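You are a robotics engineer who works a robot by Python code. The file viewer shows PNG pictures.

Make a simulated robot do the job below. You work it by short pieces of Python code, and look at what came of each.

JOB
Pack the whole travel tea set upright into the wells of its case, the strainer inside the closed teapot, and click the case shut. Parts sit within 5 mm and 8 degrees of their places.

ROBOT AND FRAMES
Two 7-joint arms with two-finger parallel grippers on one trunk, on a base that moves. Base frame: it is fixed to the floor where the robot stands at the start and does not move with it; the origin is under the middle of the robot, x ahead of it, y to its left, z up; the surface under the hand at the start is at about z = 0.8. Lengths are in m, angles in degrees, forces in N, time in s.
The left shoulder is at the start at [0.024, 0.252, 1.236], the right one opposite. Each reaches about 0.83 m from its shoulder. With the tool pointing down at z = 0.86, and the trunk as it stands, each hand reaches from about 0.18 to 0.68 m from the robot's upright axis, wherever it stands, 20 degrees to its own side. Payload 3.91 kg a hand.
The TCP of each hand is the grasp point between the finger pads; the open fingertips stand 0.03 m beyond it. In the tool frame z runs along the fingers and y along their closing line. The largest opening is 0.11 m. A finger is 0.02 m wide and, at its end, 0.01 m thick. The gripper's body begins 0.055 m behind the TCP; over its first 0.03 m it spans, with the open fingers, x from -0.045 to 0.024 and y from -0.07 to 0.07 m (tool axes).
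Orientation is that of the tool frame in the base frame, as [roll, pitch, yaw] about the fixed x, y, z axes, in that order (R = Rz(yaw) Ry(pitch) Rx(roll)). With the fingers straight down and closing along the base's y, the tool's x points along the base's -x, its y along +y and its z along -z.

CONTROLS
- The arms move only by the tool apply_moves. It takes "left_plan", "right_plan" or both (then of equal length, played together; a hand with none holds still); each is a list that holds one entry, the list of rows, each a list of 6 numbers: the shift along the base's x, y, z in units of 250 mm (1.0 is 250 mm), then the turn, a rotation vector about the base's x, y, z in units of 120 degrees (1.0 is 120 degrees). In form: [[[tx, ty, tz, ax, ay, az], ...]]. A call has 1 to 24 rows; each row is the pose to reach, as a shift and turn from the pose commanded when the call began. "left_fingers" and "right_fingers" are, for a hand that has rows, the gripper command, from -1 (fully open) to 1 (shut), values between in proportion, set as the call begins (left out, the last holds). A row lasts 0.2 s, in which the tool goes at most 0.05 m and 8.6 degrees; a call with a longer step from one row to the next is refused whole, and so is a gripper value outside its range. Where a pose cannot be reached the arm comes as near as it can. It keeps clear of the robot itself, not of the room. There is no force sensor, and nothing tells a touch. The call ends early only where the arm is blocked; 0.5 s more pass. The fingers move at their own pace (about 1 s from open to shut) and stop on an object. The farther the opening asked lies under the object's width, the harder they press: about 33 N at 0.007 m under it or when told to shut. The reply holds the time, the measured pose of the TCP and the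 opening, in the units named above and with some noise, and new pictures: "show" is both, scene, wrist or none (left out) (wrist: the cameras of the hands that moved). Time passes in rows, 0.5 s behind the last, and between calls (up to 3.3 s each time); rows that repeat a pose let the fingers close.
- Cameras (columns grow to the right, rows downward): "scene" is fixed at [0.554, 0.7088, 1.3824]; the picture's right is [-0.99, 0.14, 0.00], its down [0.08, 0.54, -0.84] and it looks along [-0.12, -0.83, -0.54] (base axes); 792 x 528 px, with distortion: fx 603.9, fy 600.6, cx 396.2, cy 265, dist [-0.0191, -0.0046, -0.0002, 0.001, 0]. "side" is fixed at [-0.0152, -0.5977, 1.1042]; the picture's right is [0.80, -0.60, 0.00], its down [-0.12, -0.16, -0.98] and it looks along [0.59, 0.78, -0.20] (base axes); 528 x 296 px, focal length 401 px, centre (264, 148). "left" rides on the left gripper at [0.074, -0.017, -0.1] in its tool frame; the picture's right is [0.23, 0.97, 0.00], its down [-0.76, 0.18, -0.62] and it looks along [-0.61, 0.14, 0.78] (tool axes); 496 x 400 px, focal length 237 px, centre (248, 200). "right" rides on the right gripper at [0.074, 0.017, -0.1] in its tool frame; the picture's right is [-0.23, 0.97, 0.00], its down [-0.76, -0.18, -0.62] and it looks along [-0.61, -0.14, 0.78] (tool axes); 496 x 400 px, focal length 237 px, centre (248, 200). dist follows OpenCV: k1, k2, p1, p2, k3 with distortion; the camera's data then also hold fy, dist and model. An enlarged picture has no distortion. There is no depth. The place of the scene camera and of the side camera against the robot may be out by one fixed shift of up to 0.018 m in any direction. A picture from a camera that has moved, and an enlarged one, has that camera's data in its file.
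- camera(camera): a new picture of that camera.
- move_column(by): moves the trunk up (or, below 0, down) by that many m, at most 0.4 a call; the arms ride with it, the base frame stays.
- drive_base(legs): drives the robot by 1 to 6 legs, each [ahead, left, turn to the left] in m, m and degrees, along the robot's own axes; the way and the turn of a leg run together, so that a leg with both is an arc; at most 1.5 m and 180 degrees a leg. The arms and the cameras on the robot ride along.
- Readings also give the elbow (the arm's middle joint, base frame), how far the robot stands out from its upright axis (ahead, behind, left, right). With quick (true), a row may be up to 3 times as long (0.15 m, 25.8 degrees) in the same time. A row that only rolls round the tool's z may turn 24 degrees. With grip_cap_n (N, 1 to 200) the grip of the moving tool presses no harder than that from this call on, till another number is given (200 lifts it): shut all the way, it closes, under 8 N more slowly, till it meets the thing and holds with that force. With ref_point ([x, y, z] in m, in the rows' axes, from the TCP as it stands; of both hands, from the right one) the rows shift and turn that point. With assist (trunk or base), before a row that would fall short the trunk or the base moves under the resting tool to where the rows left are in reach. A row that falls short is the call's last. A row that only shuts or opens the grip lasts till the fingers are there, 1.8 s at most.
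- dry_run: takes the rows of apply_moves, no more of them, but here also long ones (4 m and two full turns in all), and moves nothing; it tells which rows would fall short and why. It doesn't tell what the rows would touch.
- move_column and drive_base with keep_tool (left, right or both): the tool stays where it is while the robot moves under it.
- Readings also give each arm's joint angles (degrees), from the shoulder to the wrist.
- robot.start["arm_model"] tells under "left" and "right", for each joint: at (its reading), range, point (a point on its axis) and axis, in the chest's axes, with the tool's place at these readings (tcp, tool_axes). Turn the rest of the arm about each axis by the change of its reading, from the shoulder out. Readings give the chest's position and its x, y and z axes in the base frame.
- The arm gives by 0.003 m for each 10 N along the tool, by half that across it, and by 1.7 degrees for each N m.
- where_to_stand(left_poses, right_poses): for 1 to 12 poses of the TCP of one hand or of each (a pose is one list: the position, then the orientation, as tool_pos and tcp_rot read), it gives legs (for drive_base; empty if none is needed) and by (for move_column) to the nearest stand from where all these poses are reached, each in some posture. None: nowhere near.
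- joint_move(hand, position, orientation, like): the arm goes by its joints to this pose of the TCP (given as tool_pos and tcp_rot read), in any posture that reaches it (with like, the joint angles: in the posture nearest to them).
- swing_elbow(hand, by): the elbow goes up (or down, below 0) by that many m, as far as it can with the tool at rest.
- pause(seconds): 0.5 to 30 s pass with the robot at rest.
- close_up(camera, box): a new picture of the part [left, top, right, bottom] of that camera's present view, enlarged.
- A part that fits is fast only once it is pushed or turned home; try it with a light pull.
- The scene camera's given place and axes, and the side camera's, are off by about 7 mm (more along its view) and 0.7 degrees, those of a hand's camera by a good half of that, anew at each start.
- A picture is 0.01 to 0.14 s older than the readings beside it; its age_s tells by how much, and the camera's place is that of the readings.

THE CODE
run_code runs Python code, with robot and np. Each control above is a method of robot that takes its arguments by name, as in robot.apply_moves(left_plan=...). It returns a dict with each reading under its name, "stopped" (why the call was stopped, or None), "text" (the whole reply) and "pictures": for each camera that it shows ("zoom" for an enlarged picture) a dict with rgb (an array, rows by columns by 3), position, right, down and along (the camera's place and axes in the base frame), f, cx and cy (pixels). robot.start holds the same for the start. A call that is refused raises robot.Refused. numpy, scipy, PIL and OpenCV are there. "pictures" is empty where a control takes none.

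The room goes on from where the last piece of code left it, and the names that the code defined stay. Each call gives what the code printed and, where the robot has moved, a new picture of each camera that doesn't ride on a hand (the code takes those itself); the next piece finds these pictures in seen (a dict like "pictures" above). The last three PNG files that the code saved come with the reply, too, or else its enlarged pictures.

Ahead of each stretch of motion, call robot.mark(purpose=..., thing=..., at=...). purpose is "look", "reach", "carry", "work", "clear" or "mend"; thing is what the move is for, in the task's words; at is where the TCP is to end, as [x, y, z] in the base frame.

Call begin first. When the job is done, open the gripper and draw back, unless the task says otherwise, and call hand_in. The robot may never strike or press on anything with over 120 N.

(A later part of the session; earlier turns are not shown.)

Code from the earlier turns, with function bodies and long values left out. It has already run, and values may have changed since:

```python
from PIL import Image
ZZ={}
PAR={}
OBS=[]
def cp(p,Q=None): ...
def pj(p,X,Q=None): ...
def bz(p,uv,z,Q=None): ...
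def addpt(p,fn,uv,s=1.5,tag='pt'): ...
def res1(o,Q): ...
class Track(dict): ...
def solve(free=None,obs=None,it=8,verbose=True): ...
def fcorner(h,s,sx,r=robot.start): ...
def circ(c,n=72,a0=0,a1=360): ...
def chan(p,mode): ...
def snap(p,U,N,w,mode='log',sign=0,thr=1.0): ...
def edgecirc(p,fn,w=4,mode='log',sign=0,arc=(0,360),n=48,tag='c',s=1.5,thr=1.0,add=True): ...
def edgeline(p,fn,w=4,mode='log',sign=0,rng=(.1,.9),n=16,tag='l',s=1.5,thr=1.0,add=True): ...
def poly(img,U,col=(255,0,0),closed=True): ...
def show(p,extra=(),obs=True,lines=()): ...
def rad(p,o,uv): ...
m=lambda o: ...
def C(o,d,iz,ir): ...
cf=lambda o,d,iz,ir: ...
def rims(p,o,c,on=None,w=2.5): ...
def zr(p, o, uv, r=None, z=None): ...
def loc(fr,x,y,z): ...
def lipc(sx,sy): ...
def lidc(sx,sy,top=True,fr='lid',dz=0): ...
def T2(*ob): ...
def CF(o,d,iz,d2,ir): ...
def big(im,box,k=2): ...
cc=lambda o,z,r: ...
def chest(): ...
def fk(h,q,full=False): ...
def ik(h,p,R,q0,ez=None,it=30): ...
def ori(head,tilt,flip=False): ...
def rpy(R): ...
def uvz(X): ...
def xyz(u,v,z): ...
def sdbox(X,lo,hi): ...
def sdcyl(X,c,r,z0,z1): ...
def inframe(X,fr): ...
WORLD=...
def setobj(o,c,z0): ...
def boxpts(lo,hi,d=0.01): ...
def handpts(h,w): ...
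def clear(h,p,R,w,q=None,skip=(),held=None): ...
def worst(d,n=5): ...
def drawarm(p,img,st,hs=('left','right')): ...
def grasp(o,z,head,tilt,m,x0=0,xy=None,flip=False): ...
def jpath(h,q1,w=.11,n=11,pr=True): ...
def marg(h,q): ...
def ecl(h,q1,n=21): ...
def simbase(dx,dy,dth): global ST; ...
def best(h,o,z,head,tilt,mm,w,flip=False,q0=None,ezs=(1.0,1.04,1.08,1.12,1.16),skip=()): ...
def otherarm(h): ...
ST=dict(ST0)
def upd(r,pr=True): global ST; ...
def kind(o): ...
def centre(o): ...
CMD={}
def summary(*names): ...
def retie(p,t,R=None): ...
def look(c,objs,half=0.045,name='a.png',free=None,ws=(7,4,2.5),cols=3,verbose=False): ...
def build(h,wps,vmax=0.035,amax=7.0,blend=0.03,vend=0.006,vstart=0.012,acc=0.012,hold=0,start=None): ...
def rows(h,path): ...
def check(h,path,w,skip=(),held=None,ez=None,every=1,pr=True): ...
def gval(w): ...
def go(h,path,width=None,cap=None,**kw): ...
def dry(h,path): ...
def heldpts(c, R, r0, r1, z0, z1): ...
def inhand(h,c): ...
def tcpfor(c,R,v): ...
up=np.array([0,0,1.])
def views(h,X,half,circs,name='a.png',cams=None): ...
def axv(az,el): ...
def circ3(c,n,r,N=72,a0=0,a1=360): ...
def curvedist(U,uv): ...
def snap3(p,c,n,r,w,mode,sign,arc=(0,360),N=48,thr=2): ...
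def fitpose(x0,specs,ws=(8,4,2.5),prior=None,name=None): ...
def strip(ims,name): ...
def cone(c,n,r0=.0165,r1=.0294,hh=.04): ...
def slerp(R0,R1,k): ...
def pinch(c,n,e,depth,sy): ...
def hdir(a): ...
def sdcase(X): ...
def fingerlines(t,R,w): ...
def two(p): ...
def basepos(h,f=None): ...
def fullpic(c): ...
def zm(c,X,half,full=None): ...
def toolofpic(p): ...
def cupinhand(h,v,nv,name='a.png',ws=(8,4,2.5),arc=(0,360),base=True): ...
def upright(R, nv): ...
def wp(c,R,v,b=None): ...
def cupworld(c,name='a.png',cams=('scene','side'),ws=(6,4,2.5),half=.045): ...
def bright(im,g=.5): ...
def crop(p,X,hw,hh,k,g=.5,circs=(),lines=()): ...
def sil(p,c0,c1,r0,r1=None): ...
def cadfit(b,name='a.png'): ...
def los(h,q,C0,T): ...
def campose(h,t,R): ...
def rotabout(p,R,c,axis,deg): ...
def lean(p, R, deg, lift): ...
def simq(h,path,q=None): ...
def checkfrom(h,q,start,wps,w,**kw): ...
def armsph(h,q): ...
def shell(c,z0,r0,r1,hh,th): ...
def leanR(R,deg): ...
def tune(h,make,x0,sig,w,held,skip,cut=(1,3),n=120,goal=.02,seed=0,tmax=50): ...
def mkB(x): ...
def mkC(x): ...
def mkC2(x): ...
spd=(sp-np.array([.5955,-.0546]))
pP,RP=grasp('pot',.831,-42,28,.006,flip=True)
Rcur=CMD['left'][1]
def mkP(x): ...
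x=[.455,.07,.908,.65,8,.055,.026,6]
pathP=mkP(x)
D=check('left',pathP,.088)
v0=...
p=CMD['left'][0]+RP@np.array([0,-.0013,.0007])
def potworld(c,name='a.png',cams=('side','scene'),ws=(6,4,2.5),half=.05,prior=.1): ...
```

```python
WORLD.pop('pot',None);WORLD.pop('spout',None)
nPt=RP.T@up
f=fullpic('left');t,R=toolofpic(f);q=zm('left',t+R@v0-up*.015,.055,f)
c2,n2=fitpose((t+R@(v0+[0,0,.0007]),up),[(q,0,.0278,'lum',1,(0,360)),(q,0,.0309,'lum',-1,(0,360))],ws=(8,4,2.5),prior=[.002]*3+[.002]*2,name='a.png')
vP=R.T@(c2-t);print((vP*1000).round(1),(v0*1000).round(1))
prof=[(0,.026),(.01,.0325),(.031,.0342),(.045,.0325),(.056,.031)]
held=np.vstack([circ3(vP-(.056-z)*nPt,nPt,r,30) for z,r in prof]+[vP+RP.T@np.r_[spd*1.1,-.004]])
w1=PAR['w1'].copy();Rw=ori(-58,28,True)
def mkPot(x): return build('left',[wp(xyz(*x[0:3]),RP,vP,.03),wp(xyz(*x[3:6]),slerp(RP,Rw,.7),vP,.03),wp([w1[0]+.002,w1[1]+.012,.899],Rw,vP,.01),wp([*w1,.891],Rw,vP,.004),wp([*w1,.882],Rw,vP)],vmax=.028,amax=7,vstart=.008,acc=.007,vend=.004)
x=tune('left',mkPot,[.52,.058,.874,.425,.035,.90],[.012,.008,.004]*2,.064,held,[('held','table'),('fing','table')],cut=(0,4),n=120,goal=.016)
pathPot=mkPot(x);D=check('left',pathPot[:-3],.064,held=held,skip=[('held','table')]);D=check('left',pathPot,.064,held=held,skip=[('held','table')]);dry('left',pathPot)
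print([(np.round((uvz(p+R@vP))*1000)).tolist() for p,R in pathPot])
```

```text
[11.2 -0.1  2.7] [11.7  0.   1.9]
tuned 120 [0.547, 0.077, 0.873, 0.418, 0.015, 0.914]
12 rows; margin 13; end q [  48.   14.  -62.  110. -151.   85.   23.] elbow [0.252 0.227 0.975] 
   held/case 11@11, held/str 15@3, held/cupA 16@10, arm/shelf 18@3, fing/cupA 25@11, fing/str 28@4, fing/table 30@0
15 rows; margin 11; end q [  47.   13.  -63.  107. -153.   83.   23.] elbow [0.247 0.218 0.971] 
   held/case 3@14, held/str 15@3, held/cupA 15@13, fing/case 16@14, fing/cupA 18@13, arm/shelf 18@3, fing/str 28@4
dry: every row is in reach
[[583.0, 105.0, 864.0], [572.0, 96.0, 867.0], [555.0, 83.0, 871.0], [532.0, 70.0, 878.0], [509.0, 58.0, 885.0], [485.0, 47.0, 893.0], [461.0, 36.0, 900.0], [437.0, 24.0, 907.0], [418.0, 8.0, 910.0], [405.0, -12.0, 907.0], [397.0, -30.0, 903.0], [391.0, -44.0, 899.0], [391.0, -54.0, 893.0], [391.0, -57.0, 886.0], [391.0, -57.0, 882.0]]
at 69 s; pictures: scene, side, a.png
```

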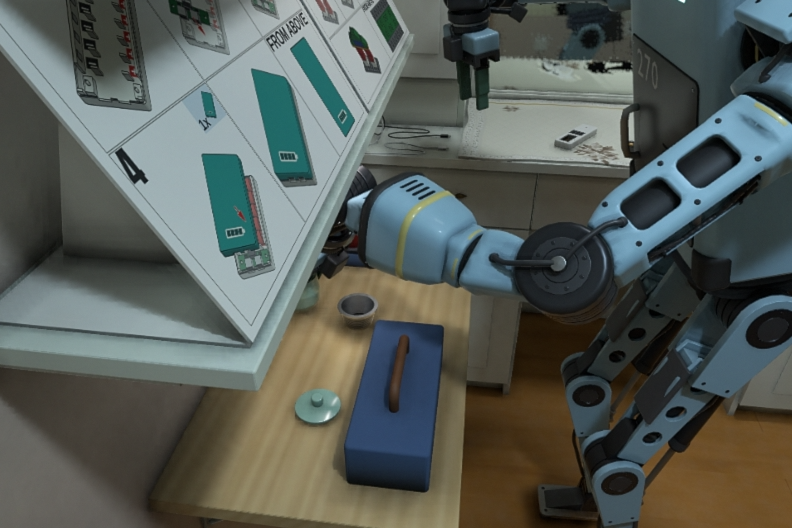

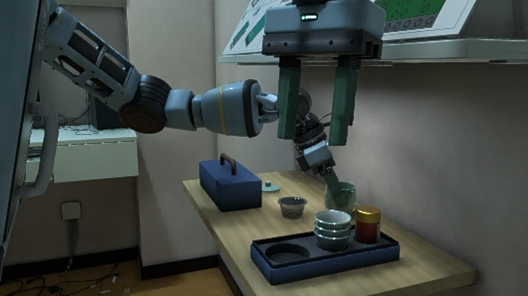

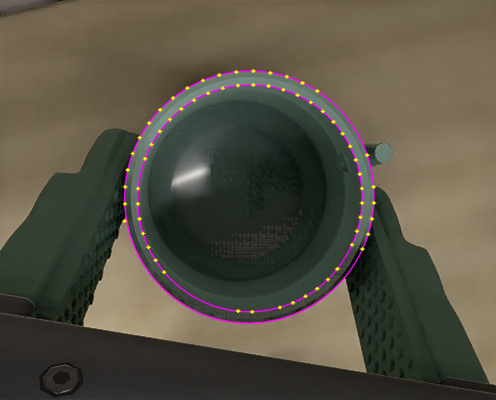

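```python
robot.mark(purpose='carry',thing='teapot',at=wp([*w1,.864],Rw,vP)[0].round(3).tolist())
go('left',pathPot)
cP,nP=potworld(np.r_[w1,.882],cams=('side','scene','right'));print(w1)
```

```text
t 72.2 stopped None | err mm [-0.6  1.1 -1.3] deg [ 0.2 -0.1  0.1] w 0.064 q [47.3, 12.6, -63.3, 107.0, -153.1, 83.1, 22.4] elbow [0.2454, 0.2191, 0.9694] chest z 1.2412
pot [ 362.4 -160.2  882.3] [-0.02   0.007  1.   ] tilt 1.2
[ 0.36175556 -0.15980004]
at 72 s; pictures: scene, side, a.png
```

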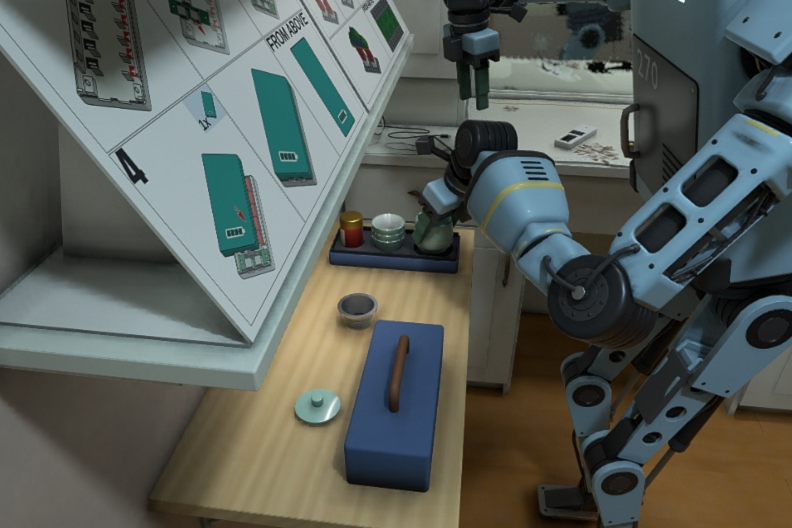

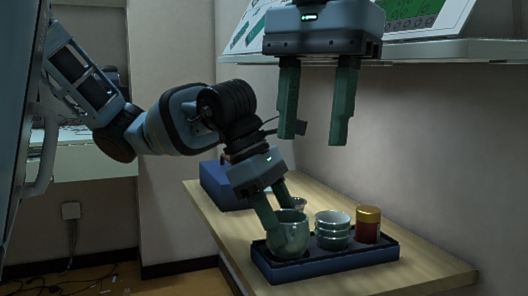

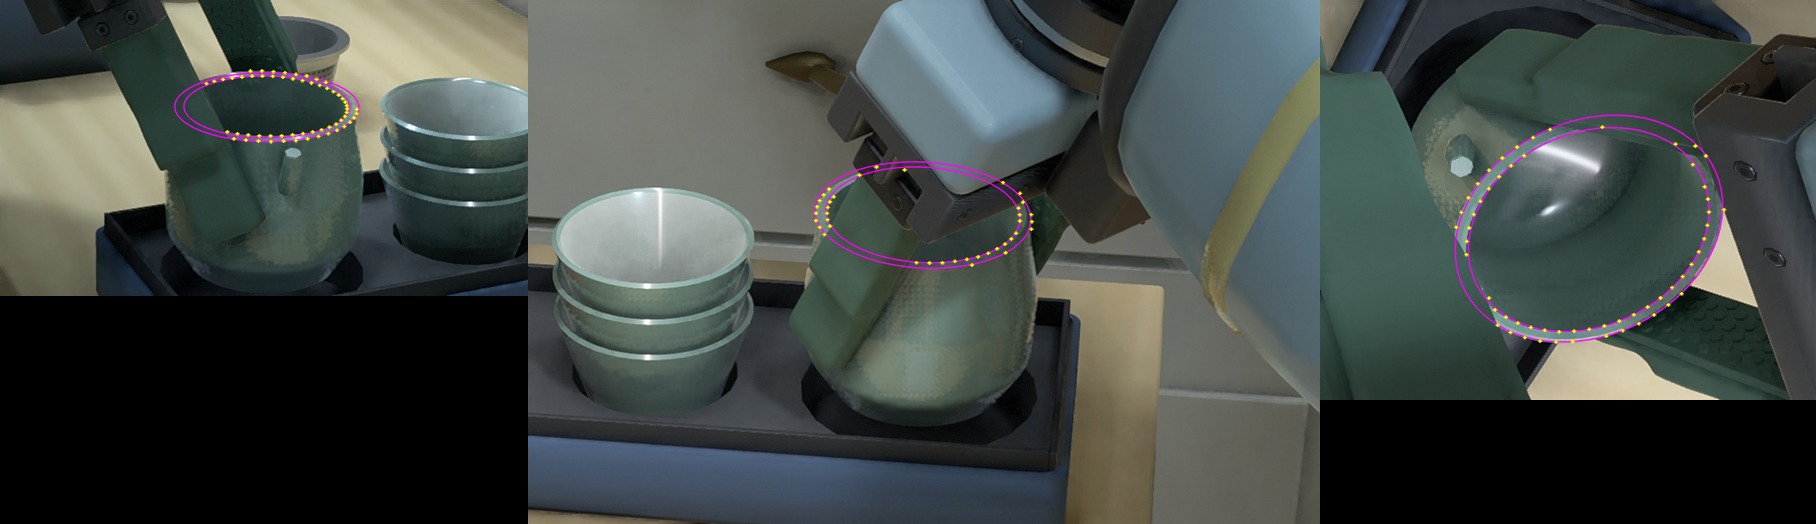

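```python
p0=CMD['left'][0];d=np.array([-.0012,.0005,.8635-cP[2]])
path=[(p0+[d[0],d[1],d[2]*k],Rw) for k in(.12,.35,.6,.8,.93,1)]
print(worst(clear('left',*path[-1],.064,skip=[('fing','table')]),2),worst(clear('left',*path[-1],.074,skip=[('fing','table')]),2))
go('left',path)
cP,nP=potworld(np.r_[w1,.8635],cams=('side','scene','right'))
```

```text
fing/case 4, fing/cupA 19 fing/case 2, fing/cupA 18
t 73.7 stopped None | err mm [ 1.  -0.3 -1.1] deg [ 0.2 -0.1  0.1] w 0.064 q [46.1, 12.8, -64.2, 104.9, -154.3, 80.3, 22.0] elbow [0.2393, 0.2195, 0.9685] chest z 1.2412
pot [ 361.5 -160.2  863.1] [-0.019  0.008  1.   ] tilt 1.2
at 74 s; pictures: scene, side, a.png
```

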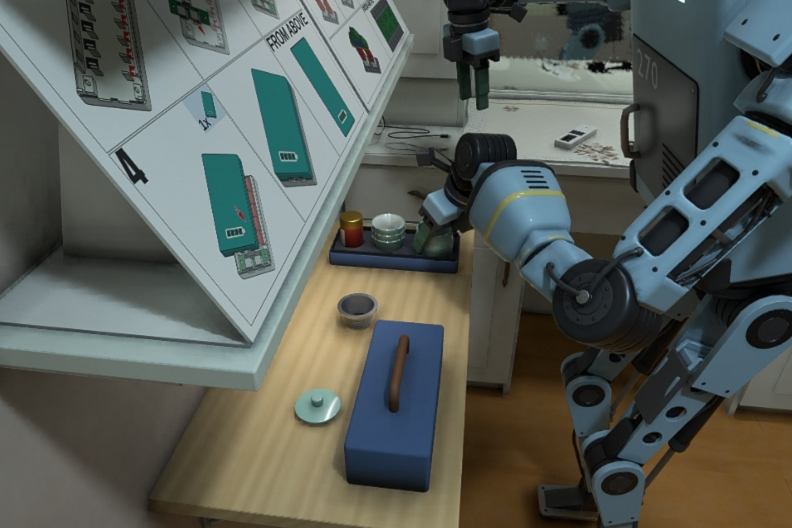

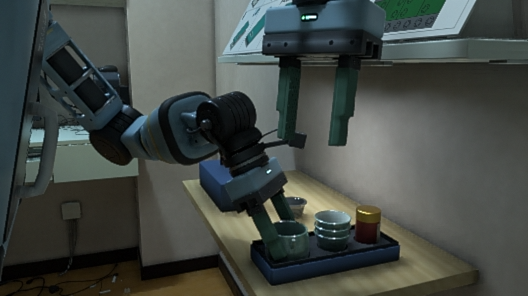

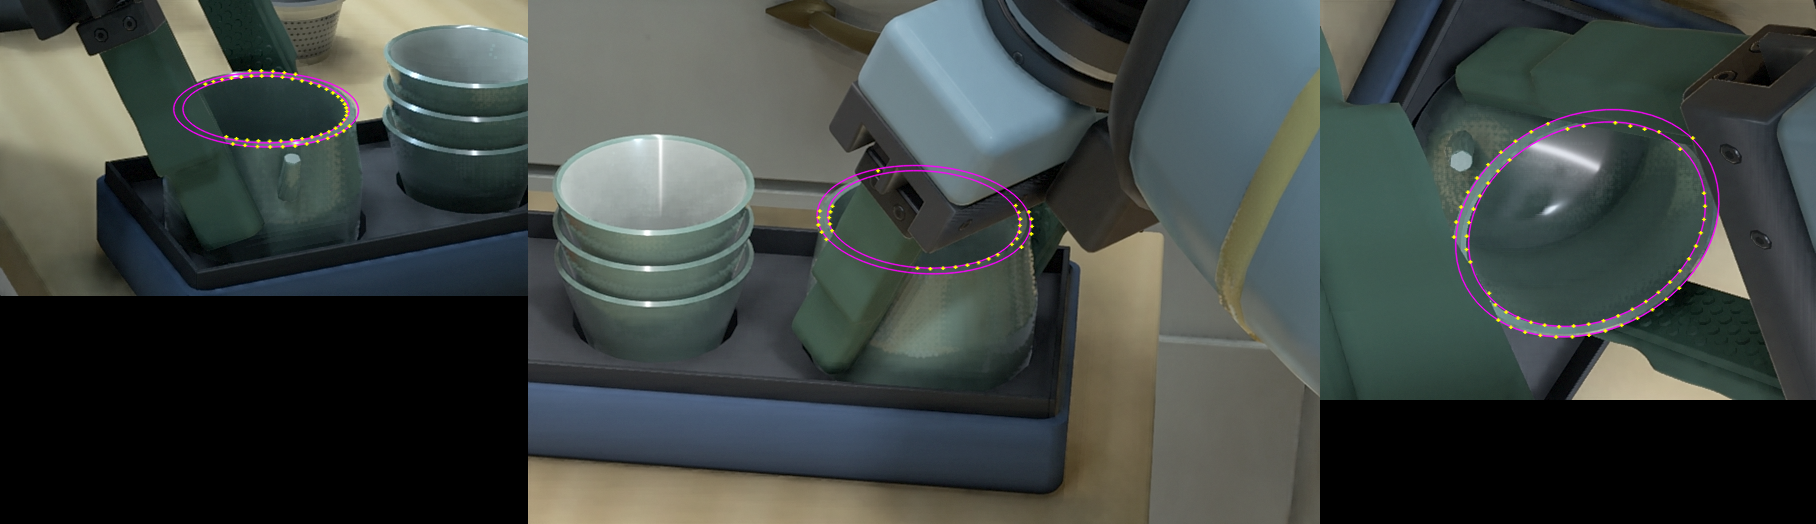

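```python
p,R=CMD['left'];out=p-R[:,2]*.035+up*.016
path=[(p,R)]*2+build('left',[(out,R)],vstart=.006,acc=.01,vend=.014)
setobj('pot',w1,.806);D=check('left',path[2:],.073,skip=[('fing','table')])
robot.mark(purpose='clear',thing='teapot',at=out.round(3).tolist())
go('left',path,width=.073)
cP,nP=potworld(np.r_[w1,.862],cams=('side','scene','right'))
ps=[o['p'] for o in OBS if o['p'].get('view')=='v_5left'][0];pl=ZZ['left','str']
strip([show(x_,[cc('str',.802,.0200),cc('str',.8,.021)],False) for x_ in(ps,pl)]+[show(ZZ['scene','str'],[cc('str',.802,.0200),cc('str',.8,.021)],False)],'b.png')
```

```text
4 rows; margin 10; end q [  48.   14.  -62.  113. -151.   88.   24.] elbow [0.25  0.227 0.974] 
   fing/pot 1@0, fing/case 3@0, fing/cupA 20@0, body/pot 49@0, cam/shelf 55@3, body/case 64@0, body/cupA 72@0
t 75.6 stopped None | err mm [-0.5  0.6  1.1] deg [ 0.2 -0.1  0.1] w 0.0732 q [47.9, 14.3, -62.2, 113.5, -151.6, 88.1, 24.3] elbow [0.2512, 0.2287, 0.9708] chest z 1.2412
pot [ 361.9 -159.9  862. ] [-0.014  0.015  1.   ] tilt 1.2
at 76 s; pictures: scene, side, a.png, b.png
```

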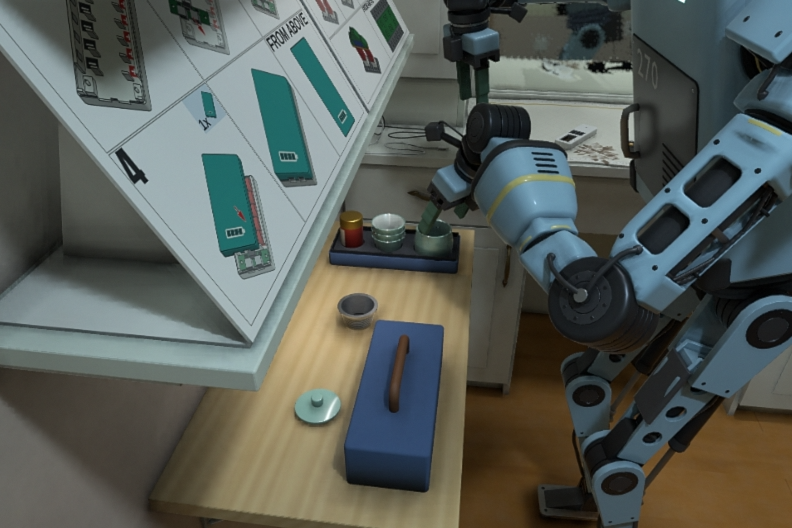

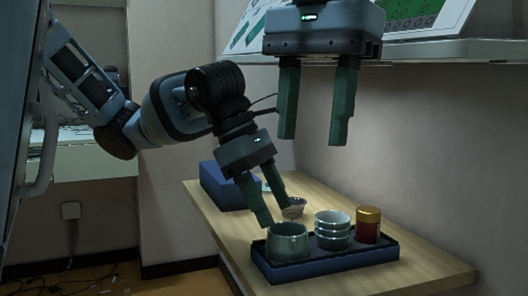

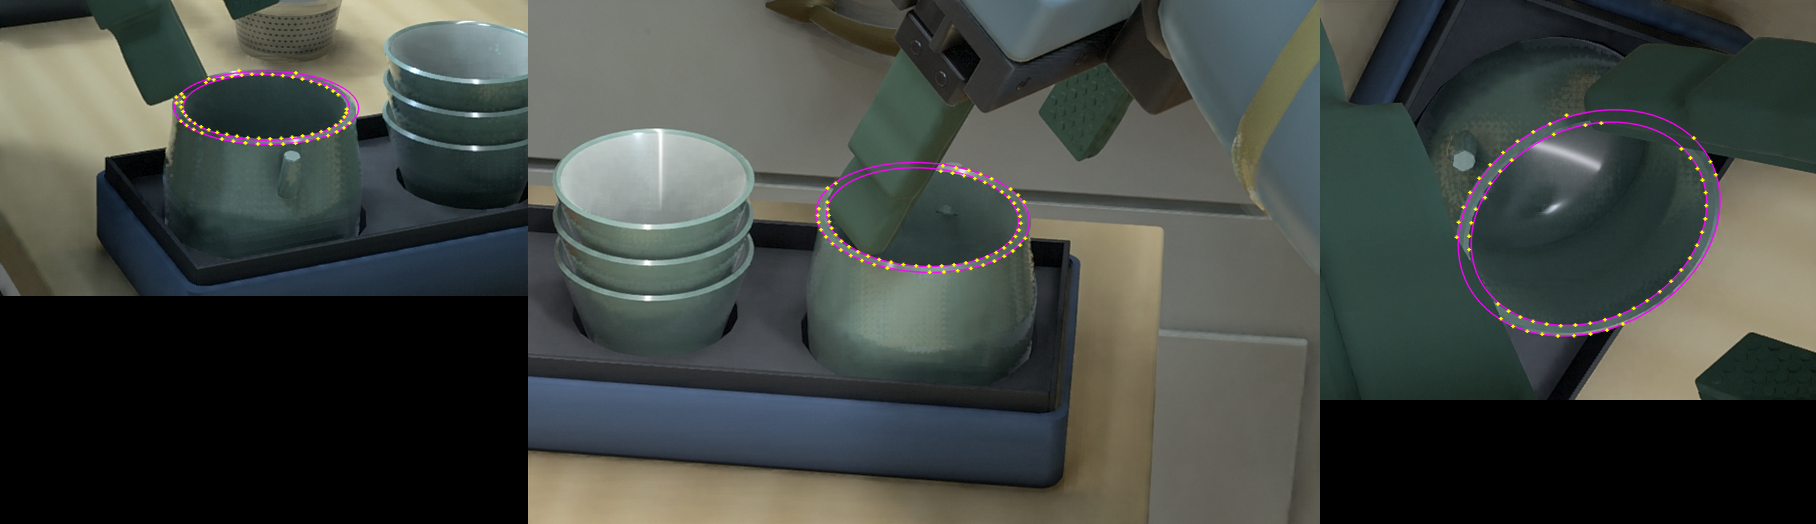

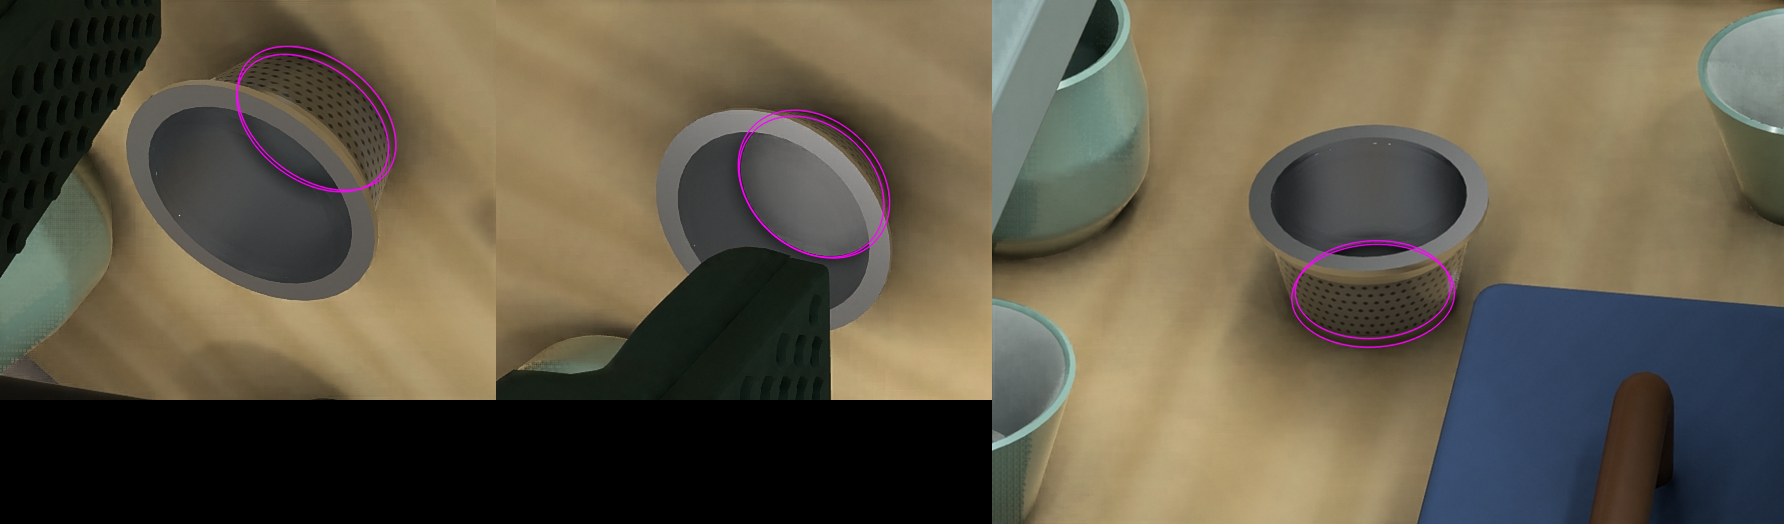

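```python
potc=cP[:2].copy();setobj('pot',potc,.806)
def pinch2(c,e,depth,al,rm):
    al=np.radians(al);z=-(up*np.cos(al)+e*np.sin(al));y=e*np.cos(al)-up*np.sin(al);R=np.c_[np.cross(y,z),y,z]
    return c+e*rm+z*(depth-.03),R
cS=np.r_[PAR['str'],.832];pS,RS=pinch2(cS,hdir(160),.0105,10.4,.0266)
s1=shell(PAR['str'],.8,.0205,.026,.031,.001);WORLD['str']=lambda X:np.minimum(s1(X),np.maximum(sdcyl(X,PAR['str'],.0303,.8305,.832),.0248-np.hypot(X[:,0]-PAR['str'][0],X[:,1]-PAR['str'][1])))
Rcur=CMD['left'][1];a=lean(pS,RS,10,.025)
path=build('left',[(xyz(.385,.04,.905),slerp(Rcur,a[1],.6),.04),(a[0],a[1],.008),(pS,RS)],vmax=.035,amax=8,vend=.004,acc=.011)
D=check('left',path[:4],.073);D=check('left',path,.024);dry('left',path)
def strinhand(v,nv,name='a.png',ws=(10,5,2.5),prior=.1):
    f=fullpic('left');t,R=toolofpic(f);c=t+R@v;n=R@nv;p=zm('left',c-n*.008,.05,f)
    c2,n2=fitpose((c,n),[(p,0,.0248,'log',0,(0,360)),(p,0,.0303,'log',0,(0,360))],ws=ws,prior=[.003]*3+[prior]*2,name=name)
    v2,nv2=R.T@(c2-t),R.T@n2;print('in hand',(v2*1000).round(1),nv2.round(3),'shift',((v2-v)*1000).round(1),'turn %.1f'%np.degrees(np.arccos(min(1,nv@nv2))));return v2,nv2
if D['fing','str'][0]>.003 and D['arm','shelf'][0]>.012:
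    robot.mark(purpose='reach',thing='strainer',at=pS.round(3).tolist())
    go('left',path,width=.024)
    v0,n0=RS.T@(cS-pS),RS.T@up
    v1,n1=strinhand(v0,n0)
```

```text
4 rows; margin 14; end q [  55.   21.  -66.  114. -144.   90.    5.] elbow [0.281 0.262 1.007] 
   fing/pot 14@1, fing/case 35@3, fing/cupA 39@0, cam/shelf 54@1, fing/table 66@3, cam/poster 78@1, body/shelf 85@3
13 rows; margin 14; end q [  66.   29.  -73.   93. -130.   82.  -40.] elbow [0.314 0.298 1.06 ] 
   fing/str 6@12, fing/pot 12@1, fing/table 18@12, arm/shelf 27@11, body/lid 31@12, fing/case 41@2, fing/cupA 45@0
dry: every row is in reach
t 78.5 stopped None | err mm [-0.2 -0.1  0.9] deg [-0.2 -0.  -0.1] w 0.024 q [65.8, 29.2, -72.2, 92.8, -130.0, 82.1, -40.8] elbow [0.3118, 0.2957, 1.0559] chest z 1.2408
in hand [ -0.6 -26.5  24.6] [ 0.004 -0.185 -0.983] shift [-0.6 -0.3  0.3] turn 0.3
at 79 s; pictures: scene, side, a.png
```

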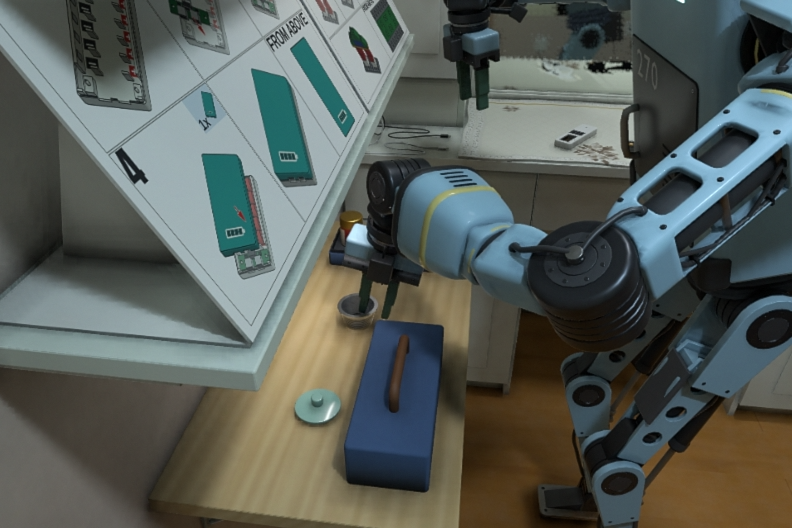

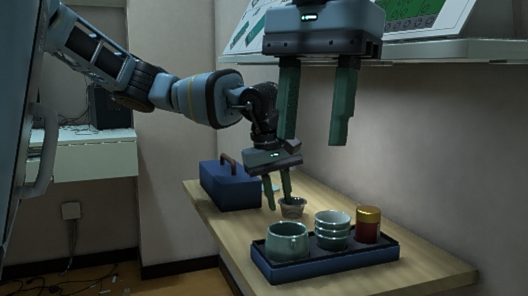

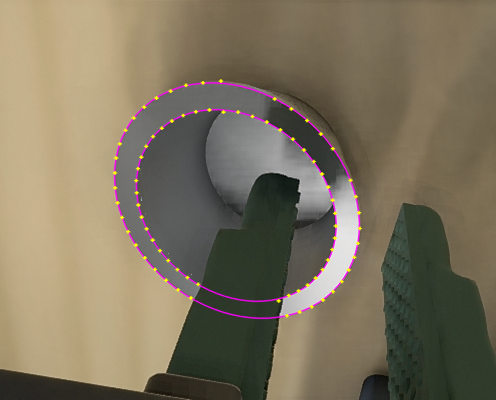

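```python
p=CMD['left'][0]
go('left',[(p,RS)],width=0,cap=25)
v2,n2=strinhand(v1,n1,'a.png')
if .004<ST['left_width']<.011:
    robot.mark(purpose='carry',thing='strainer',at=(np.r_[potc,.874]-RS@v2).round(3).tolist())
    go('left',[(p+up*.003,RS),(p+up*.006,RS)])
    vS,nS=strinhand(v2,n2,'b.png')
```

```text
t 79.7 stopped None | err mm [ 0.7 -0.7  1.3] deg [ 0.  -0.2 -0. ] w 0.0083 q [65.9, 29.0, -72.3, 92.8, -130.2, 82.4, -40.6] elbow [0.3111, 0.2992, 1.0565] chest z 1.2408
in hand [ -0.4 -25.2  24.7] [-0.009 -0.198 -0.98 ] shift [0.3 1.2 0. ] turn 1.0
t 80.4 stopped None | err mm [ 0.3 -0.2  0.5] deg [ 0.1 -0.3 -0.2] w 0.0082 q [66.3, 29.2, -72.1, 93.4, -129.9, 83.0, -40.5] elbow [0.3157, 0.2976, 1.0607] chest z 1.2408
in hand [ -0.3 -25.2  25.4] [-0.01  -0.228 -0.974] shift [0.1 0.1 0.7] turn 1.8
at 80 s; pictures: scene, side, a.png, b.png
```

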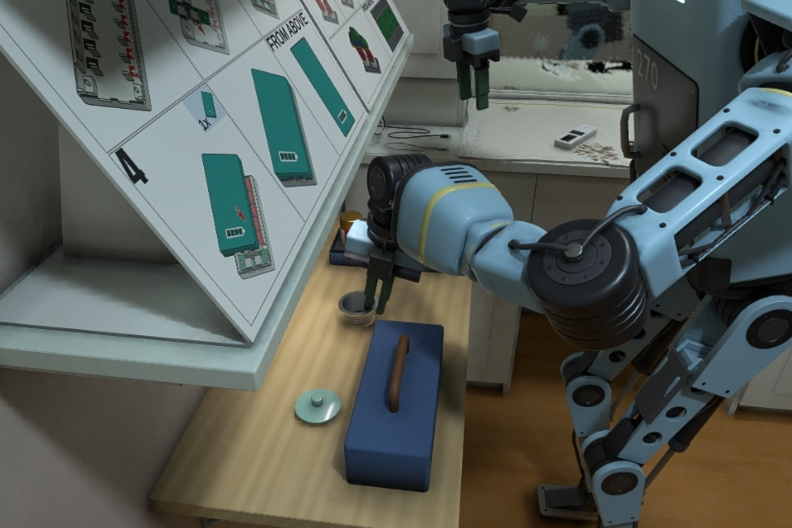

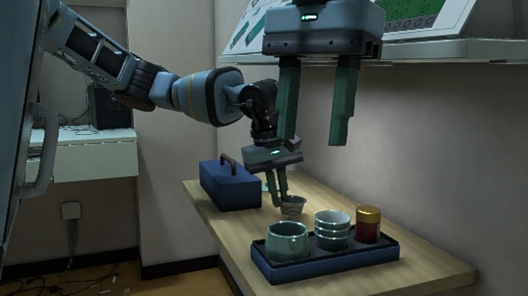

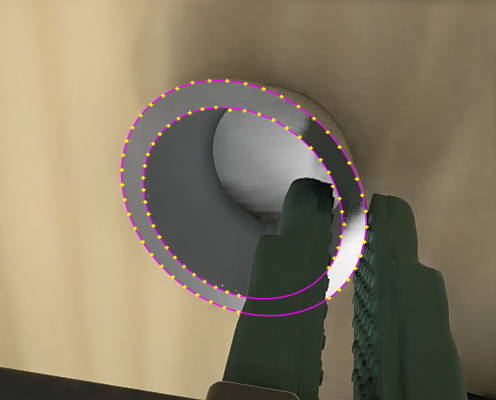

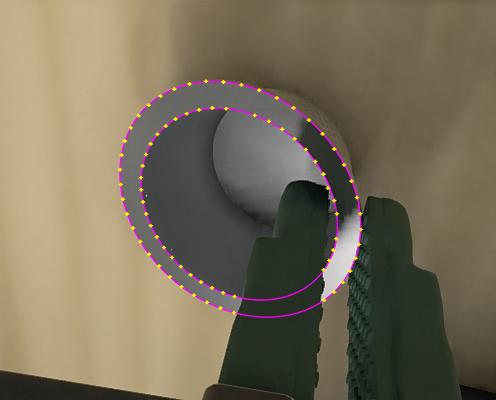

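```python
vS1,nS1=strinhand(vS,nS,None,ws=(4,2.5))
upd(robot.pause(seconds=1.0),False);print(ST['t'],ST['left_width'])
vS2,nS2=strinhand(vS1,nS1,'a.png',ws=(6,4,2.5))
```

```text
in hand [ -0.3 -25.2  25.3] [-0.01  -0.228 -0.974] shift [ 0.  0. -0.] turn 0.0
81.4 0.0081
in hand [ -0.3 -25.2  25.5] [-0.01  -0.232 -0.973] shift [-0.   0.   0.1] turn 0.2
at 81 s; pictures: scene, side, a.png
```

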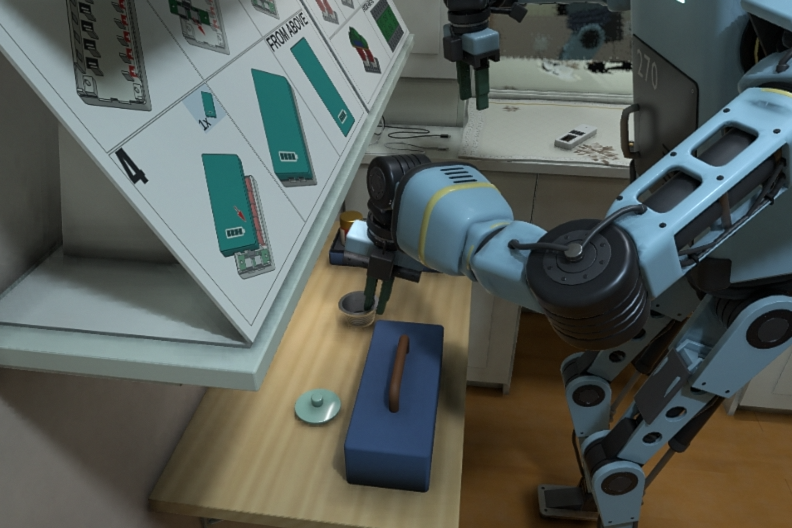

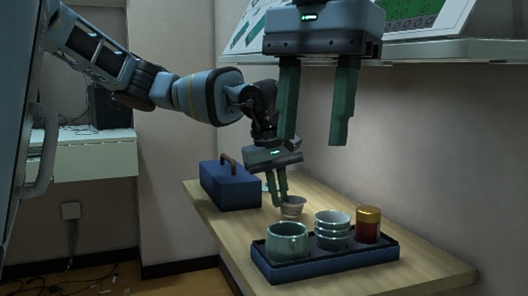

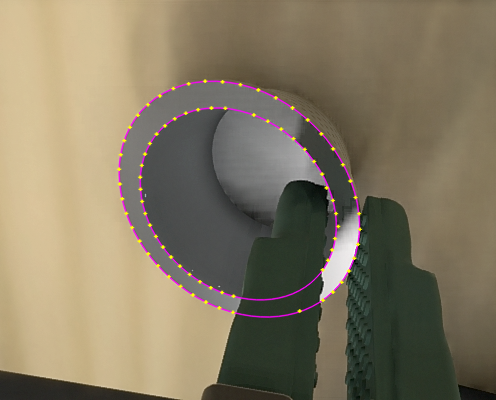

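```python
vS,nS=vS2,nS2;WORLD.pop('str',None)
held=np.vstack([cone(vS,nS,.0205,.026,.032),circ3(vS,nS,.0303,36)])
Rw=upright(RS,nS);print(np.degrees(np.arccos(-Rw[2,2])))
path=build('left',[wp(xyz(.435,.095,.858),Rw,vS,.03),wp(xyz(.395,.035,.908),Rw,vS,.025),wp([*potc,.908],Rw,vS,.006),wp([*potc,.899],Rw,vS)],vmax=.022,amax=7,vstart=.005,acc=.005,vend=.004)
D=check('left',path[:-1],.008,held=held,skip=[('held','table')]);dry('left',path)
def strworld(c,name='a.png',cams=('side','scene'),ws=(8,4,2.5),half=.045,prior=.1):
    sp=[]
    for k in cams:
        q=zm(k,c-up*.015,half);sp+=[(q,0,.0248,'log',0,(0,360)),(q,0,.0303,'log',0,(0,360))]
    c2,n2=fitpose((c,up),sp,ws=ws,prior=[.004]*3+[prior]*2,name=name);print('strainer',(c2*1000).round(1),n2.round(3),'tilt %.1f'%np.degrees(np.arccos(n2[2])));return c2,n2
if min(v[0] for v in D.values())>.007:
    go('left',path)
    vS,nS=strinhand(vS,nS,'b.png')
    c2,nn=strworld(CMD['left'][0]+Rw@vS,cams=('side','scene','right'));print(potc)
```

```text
13.409346860606334
16 rows; margin 12; end q [  67.    6.  -77.  104. -138.  102.  -14.] elbow [0.316 0.165 1.045] 
   held/pot 9@15, arm/shelf 22@0, fing/table 26@0, fing/pot 27@15, held/cupA 29@15, cam/other 31@15, body/lid 39@0
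dry: every row is in reach
t 85.1 stopped None | err mm [-1.4 -1.  -1.7] deg [0.2 0.2 0.1] w 0.0081 q [71.9, 6.7, -82.9, 103.3, -133.1, 98.0, -10.0] elbow [0.3311, 0.1654, 1.0683] chest z 1.2412
in hand [ -0.2 -25.1  25.6] [-0.011 -0.24  -0.971] shift [0.1 0.  0.1] turn 0.5
strainer [ 360.7 -161.5  897.7] [ 0.011 -0.008  1.   ] tilt 0.8
[ 0.36189273 -0.15990694]
at 85 s; pictures: scene, side, b.png, a.png
```

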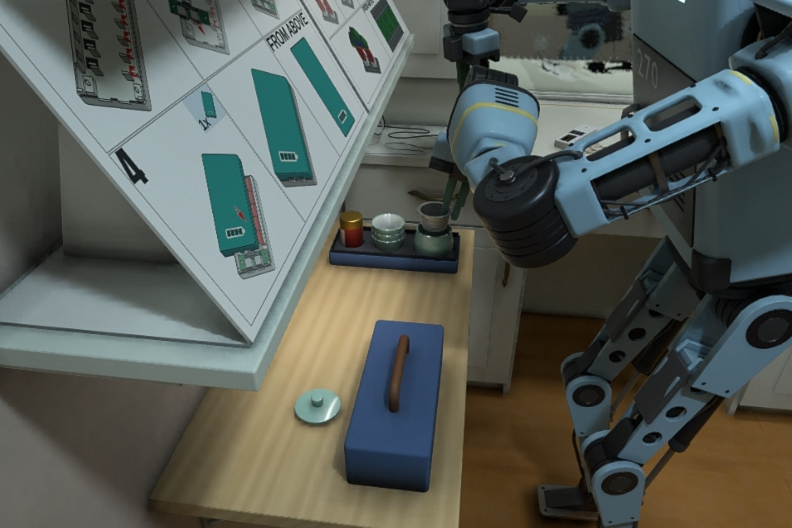

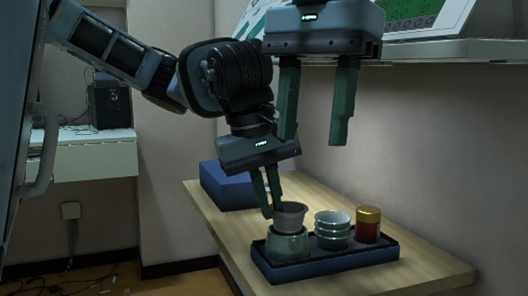

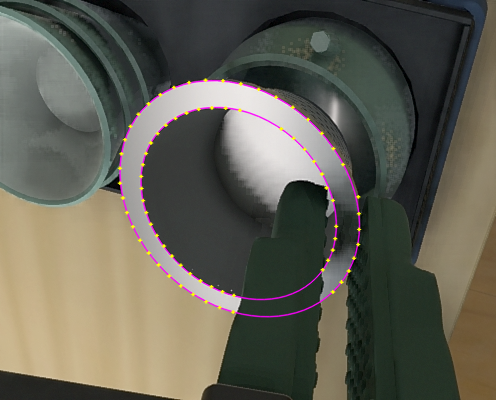

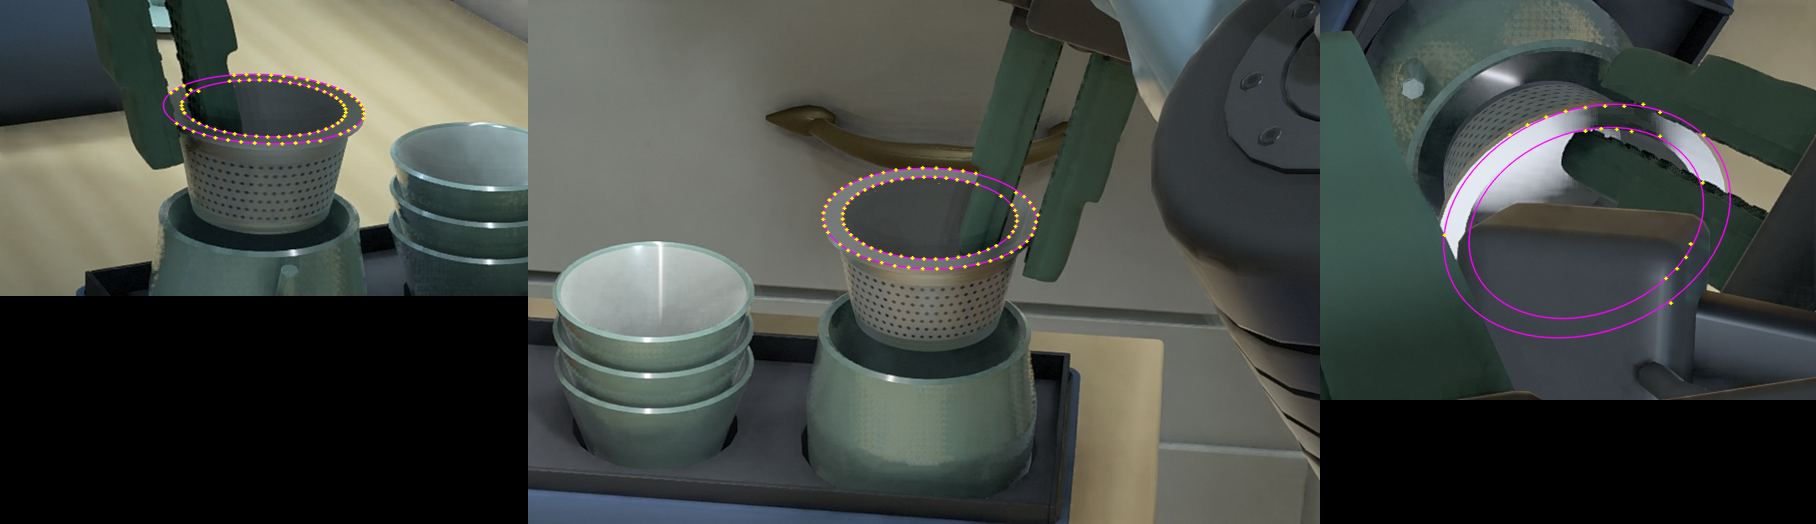

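```python
p0=CMD['left'][0];d=np.r_[potc,.875]-c2
go('left',[(p0+[d[0],d[1],d[2]*k],Rw) for k in(.15,.42,.7,.9,1)])
c2,nn=strworld(np.r_[potc,.875],cams=('side','scene'))
if np.linalg.norm(c2[:2]-potc)<.0025:
    p=CMD['left'][0];out=p-Rw[:,2]*.022
    robot.mark(purpose='clear',thing='strainer',at=out.round(3).tolist())
    go('left',[(p,Rw)]*2+build('left',[(out,Rw)],vstart=.008,vend=.012),width=.02)
    cS2,nn=strworld(np.r_[potc,.8637],'b.png',cams=('side','scene','left'))
```

```text
t 86.5 stopped None | err mm [ 0.8 -1.9  0.4] deg [ 0.1  0.3 -0. ] w 0.0081 q [70.6, 7.3, -84.4, 101.6, -134.8, 95.3, -10.7] elbow [0.326, 0.1646, 1.0594] chest z 1.2413
strainer [ 363.3 -159.8  876.9] [ 0.013 -0.008  1.   ] tilt 0.9
t 88.2 stopped None | err mm [ 1.4  1.1 -1.2] deg [ 0.1  0.3 -0. ] w 0.0203 q [71.8, 7.6, -83.2, 104.6, -133.1, 98.0, -9.5] elbow [0.3289, 0.1693, 1.0667] chest z 1.2413
strainer [ 362.9 -159.6  864. ] [-0.001  0.001  1.   ] tilt 0.1
at 88 s; pictures: scene, side, a.png, b.png
```

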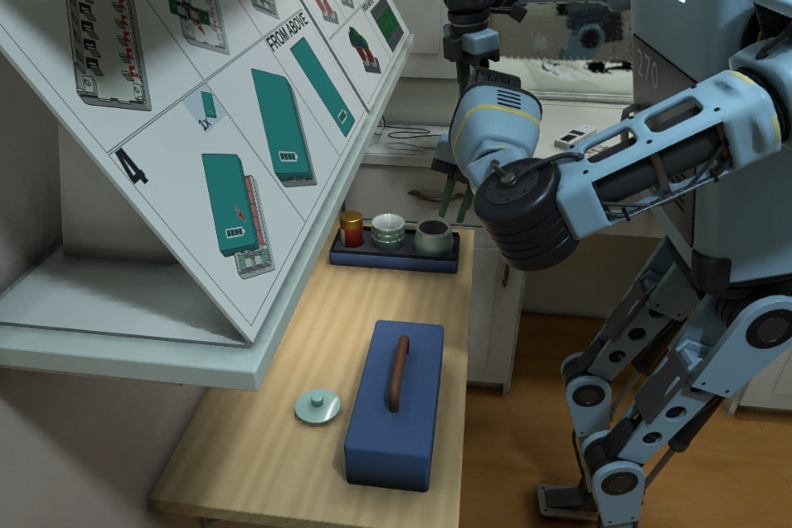

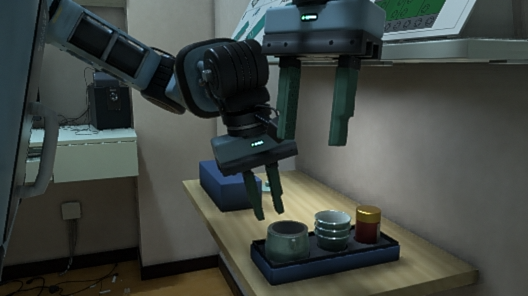

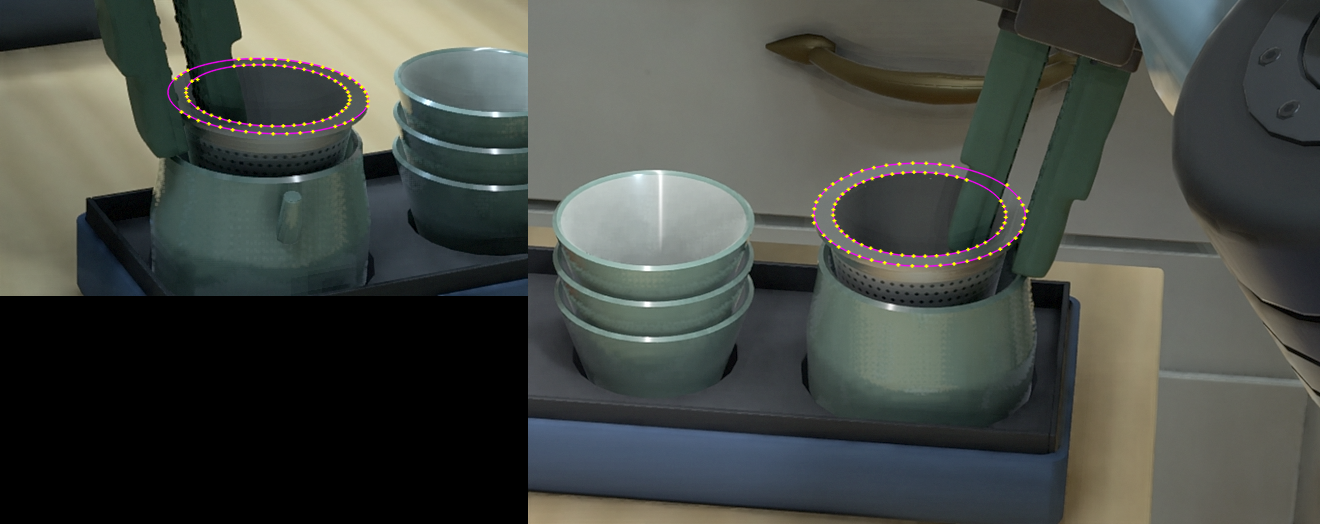

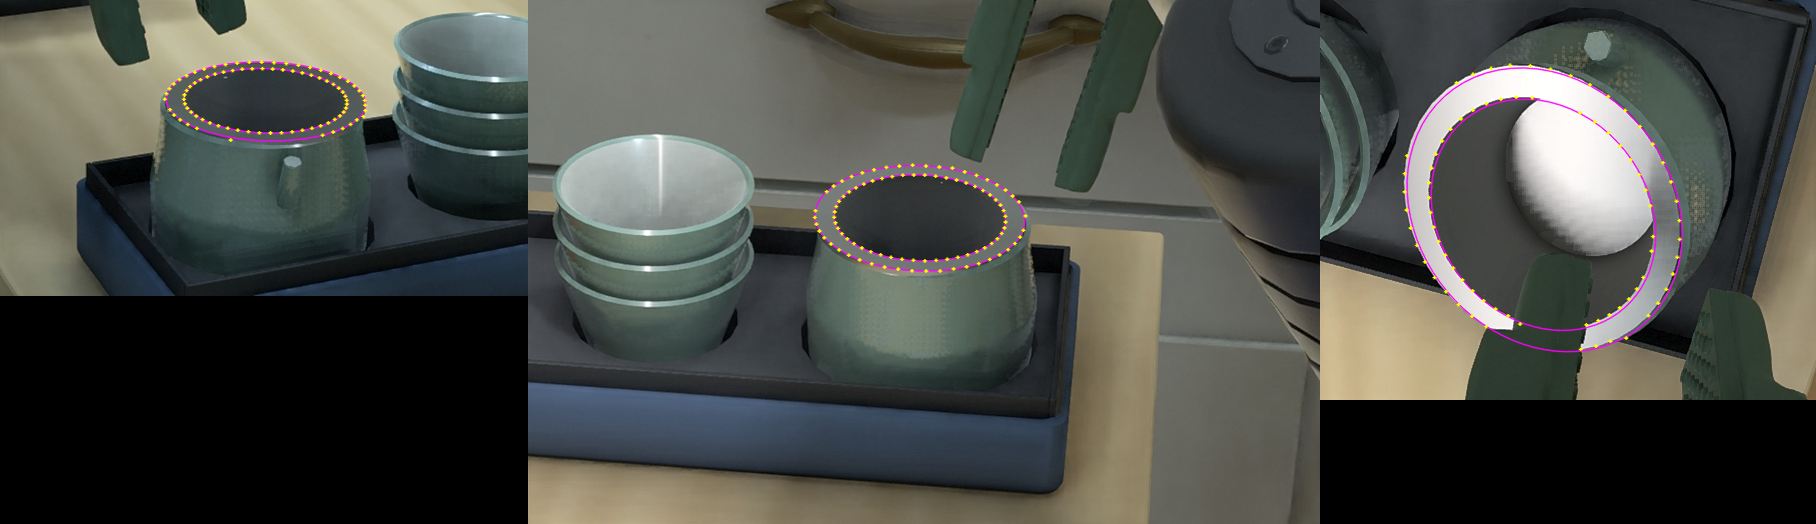

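```python
k=np.r_[PAR['plid'],.812];ps=zm('scene',k,.02);pd=ZZ['side','plid']
cs=[cc('plid',.8215,.0062),cc('plid',.8095,.0073),cc('plid',.8066,.0294),cc('plid',.804,.0292)]
strip([crop(ps,k,150,125,3,.8,cs,sil(ps,k-up*.003,k+up*.009,.0073)),crop(pd,k,85,55,5.5,.8,cs,sil(pd,k-up*.003,k+up*.009,.0073))],'a.png')
pr_=ZZ['right','plid'];Image.fromarray(crop(pr_,k,130,110,3.5,.8,cs)).save('b.png')
```

```text
at 88 s; pictures: a.png, b.png
```

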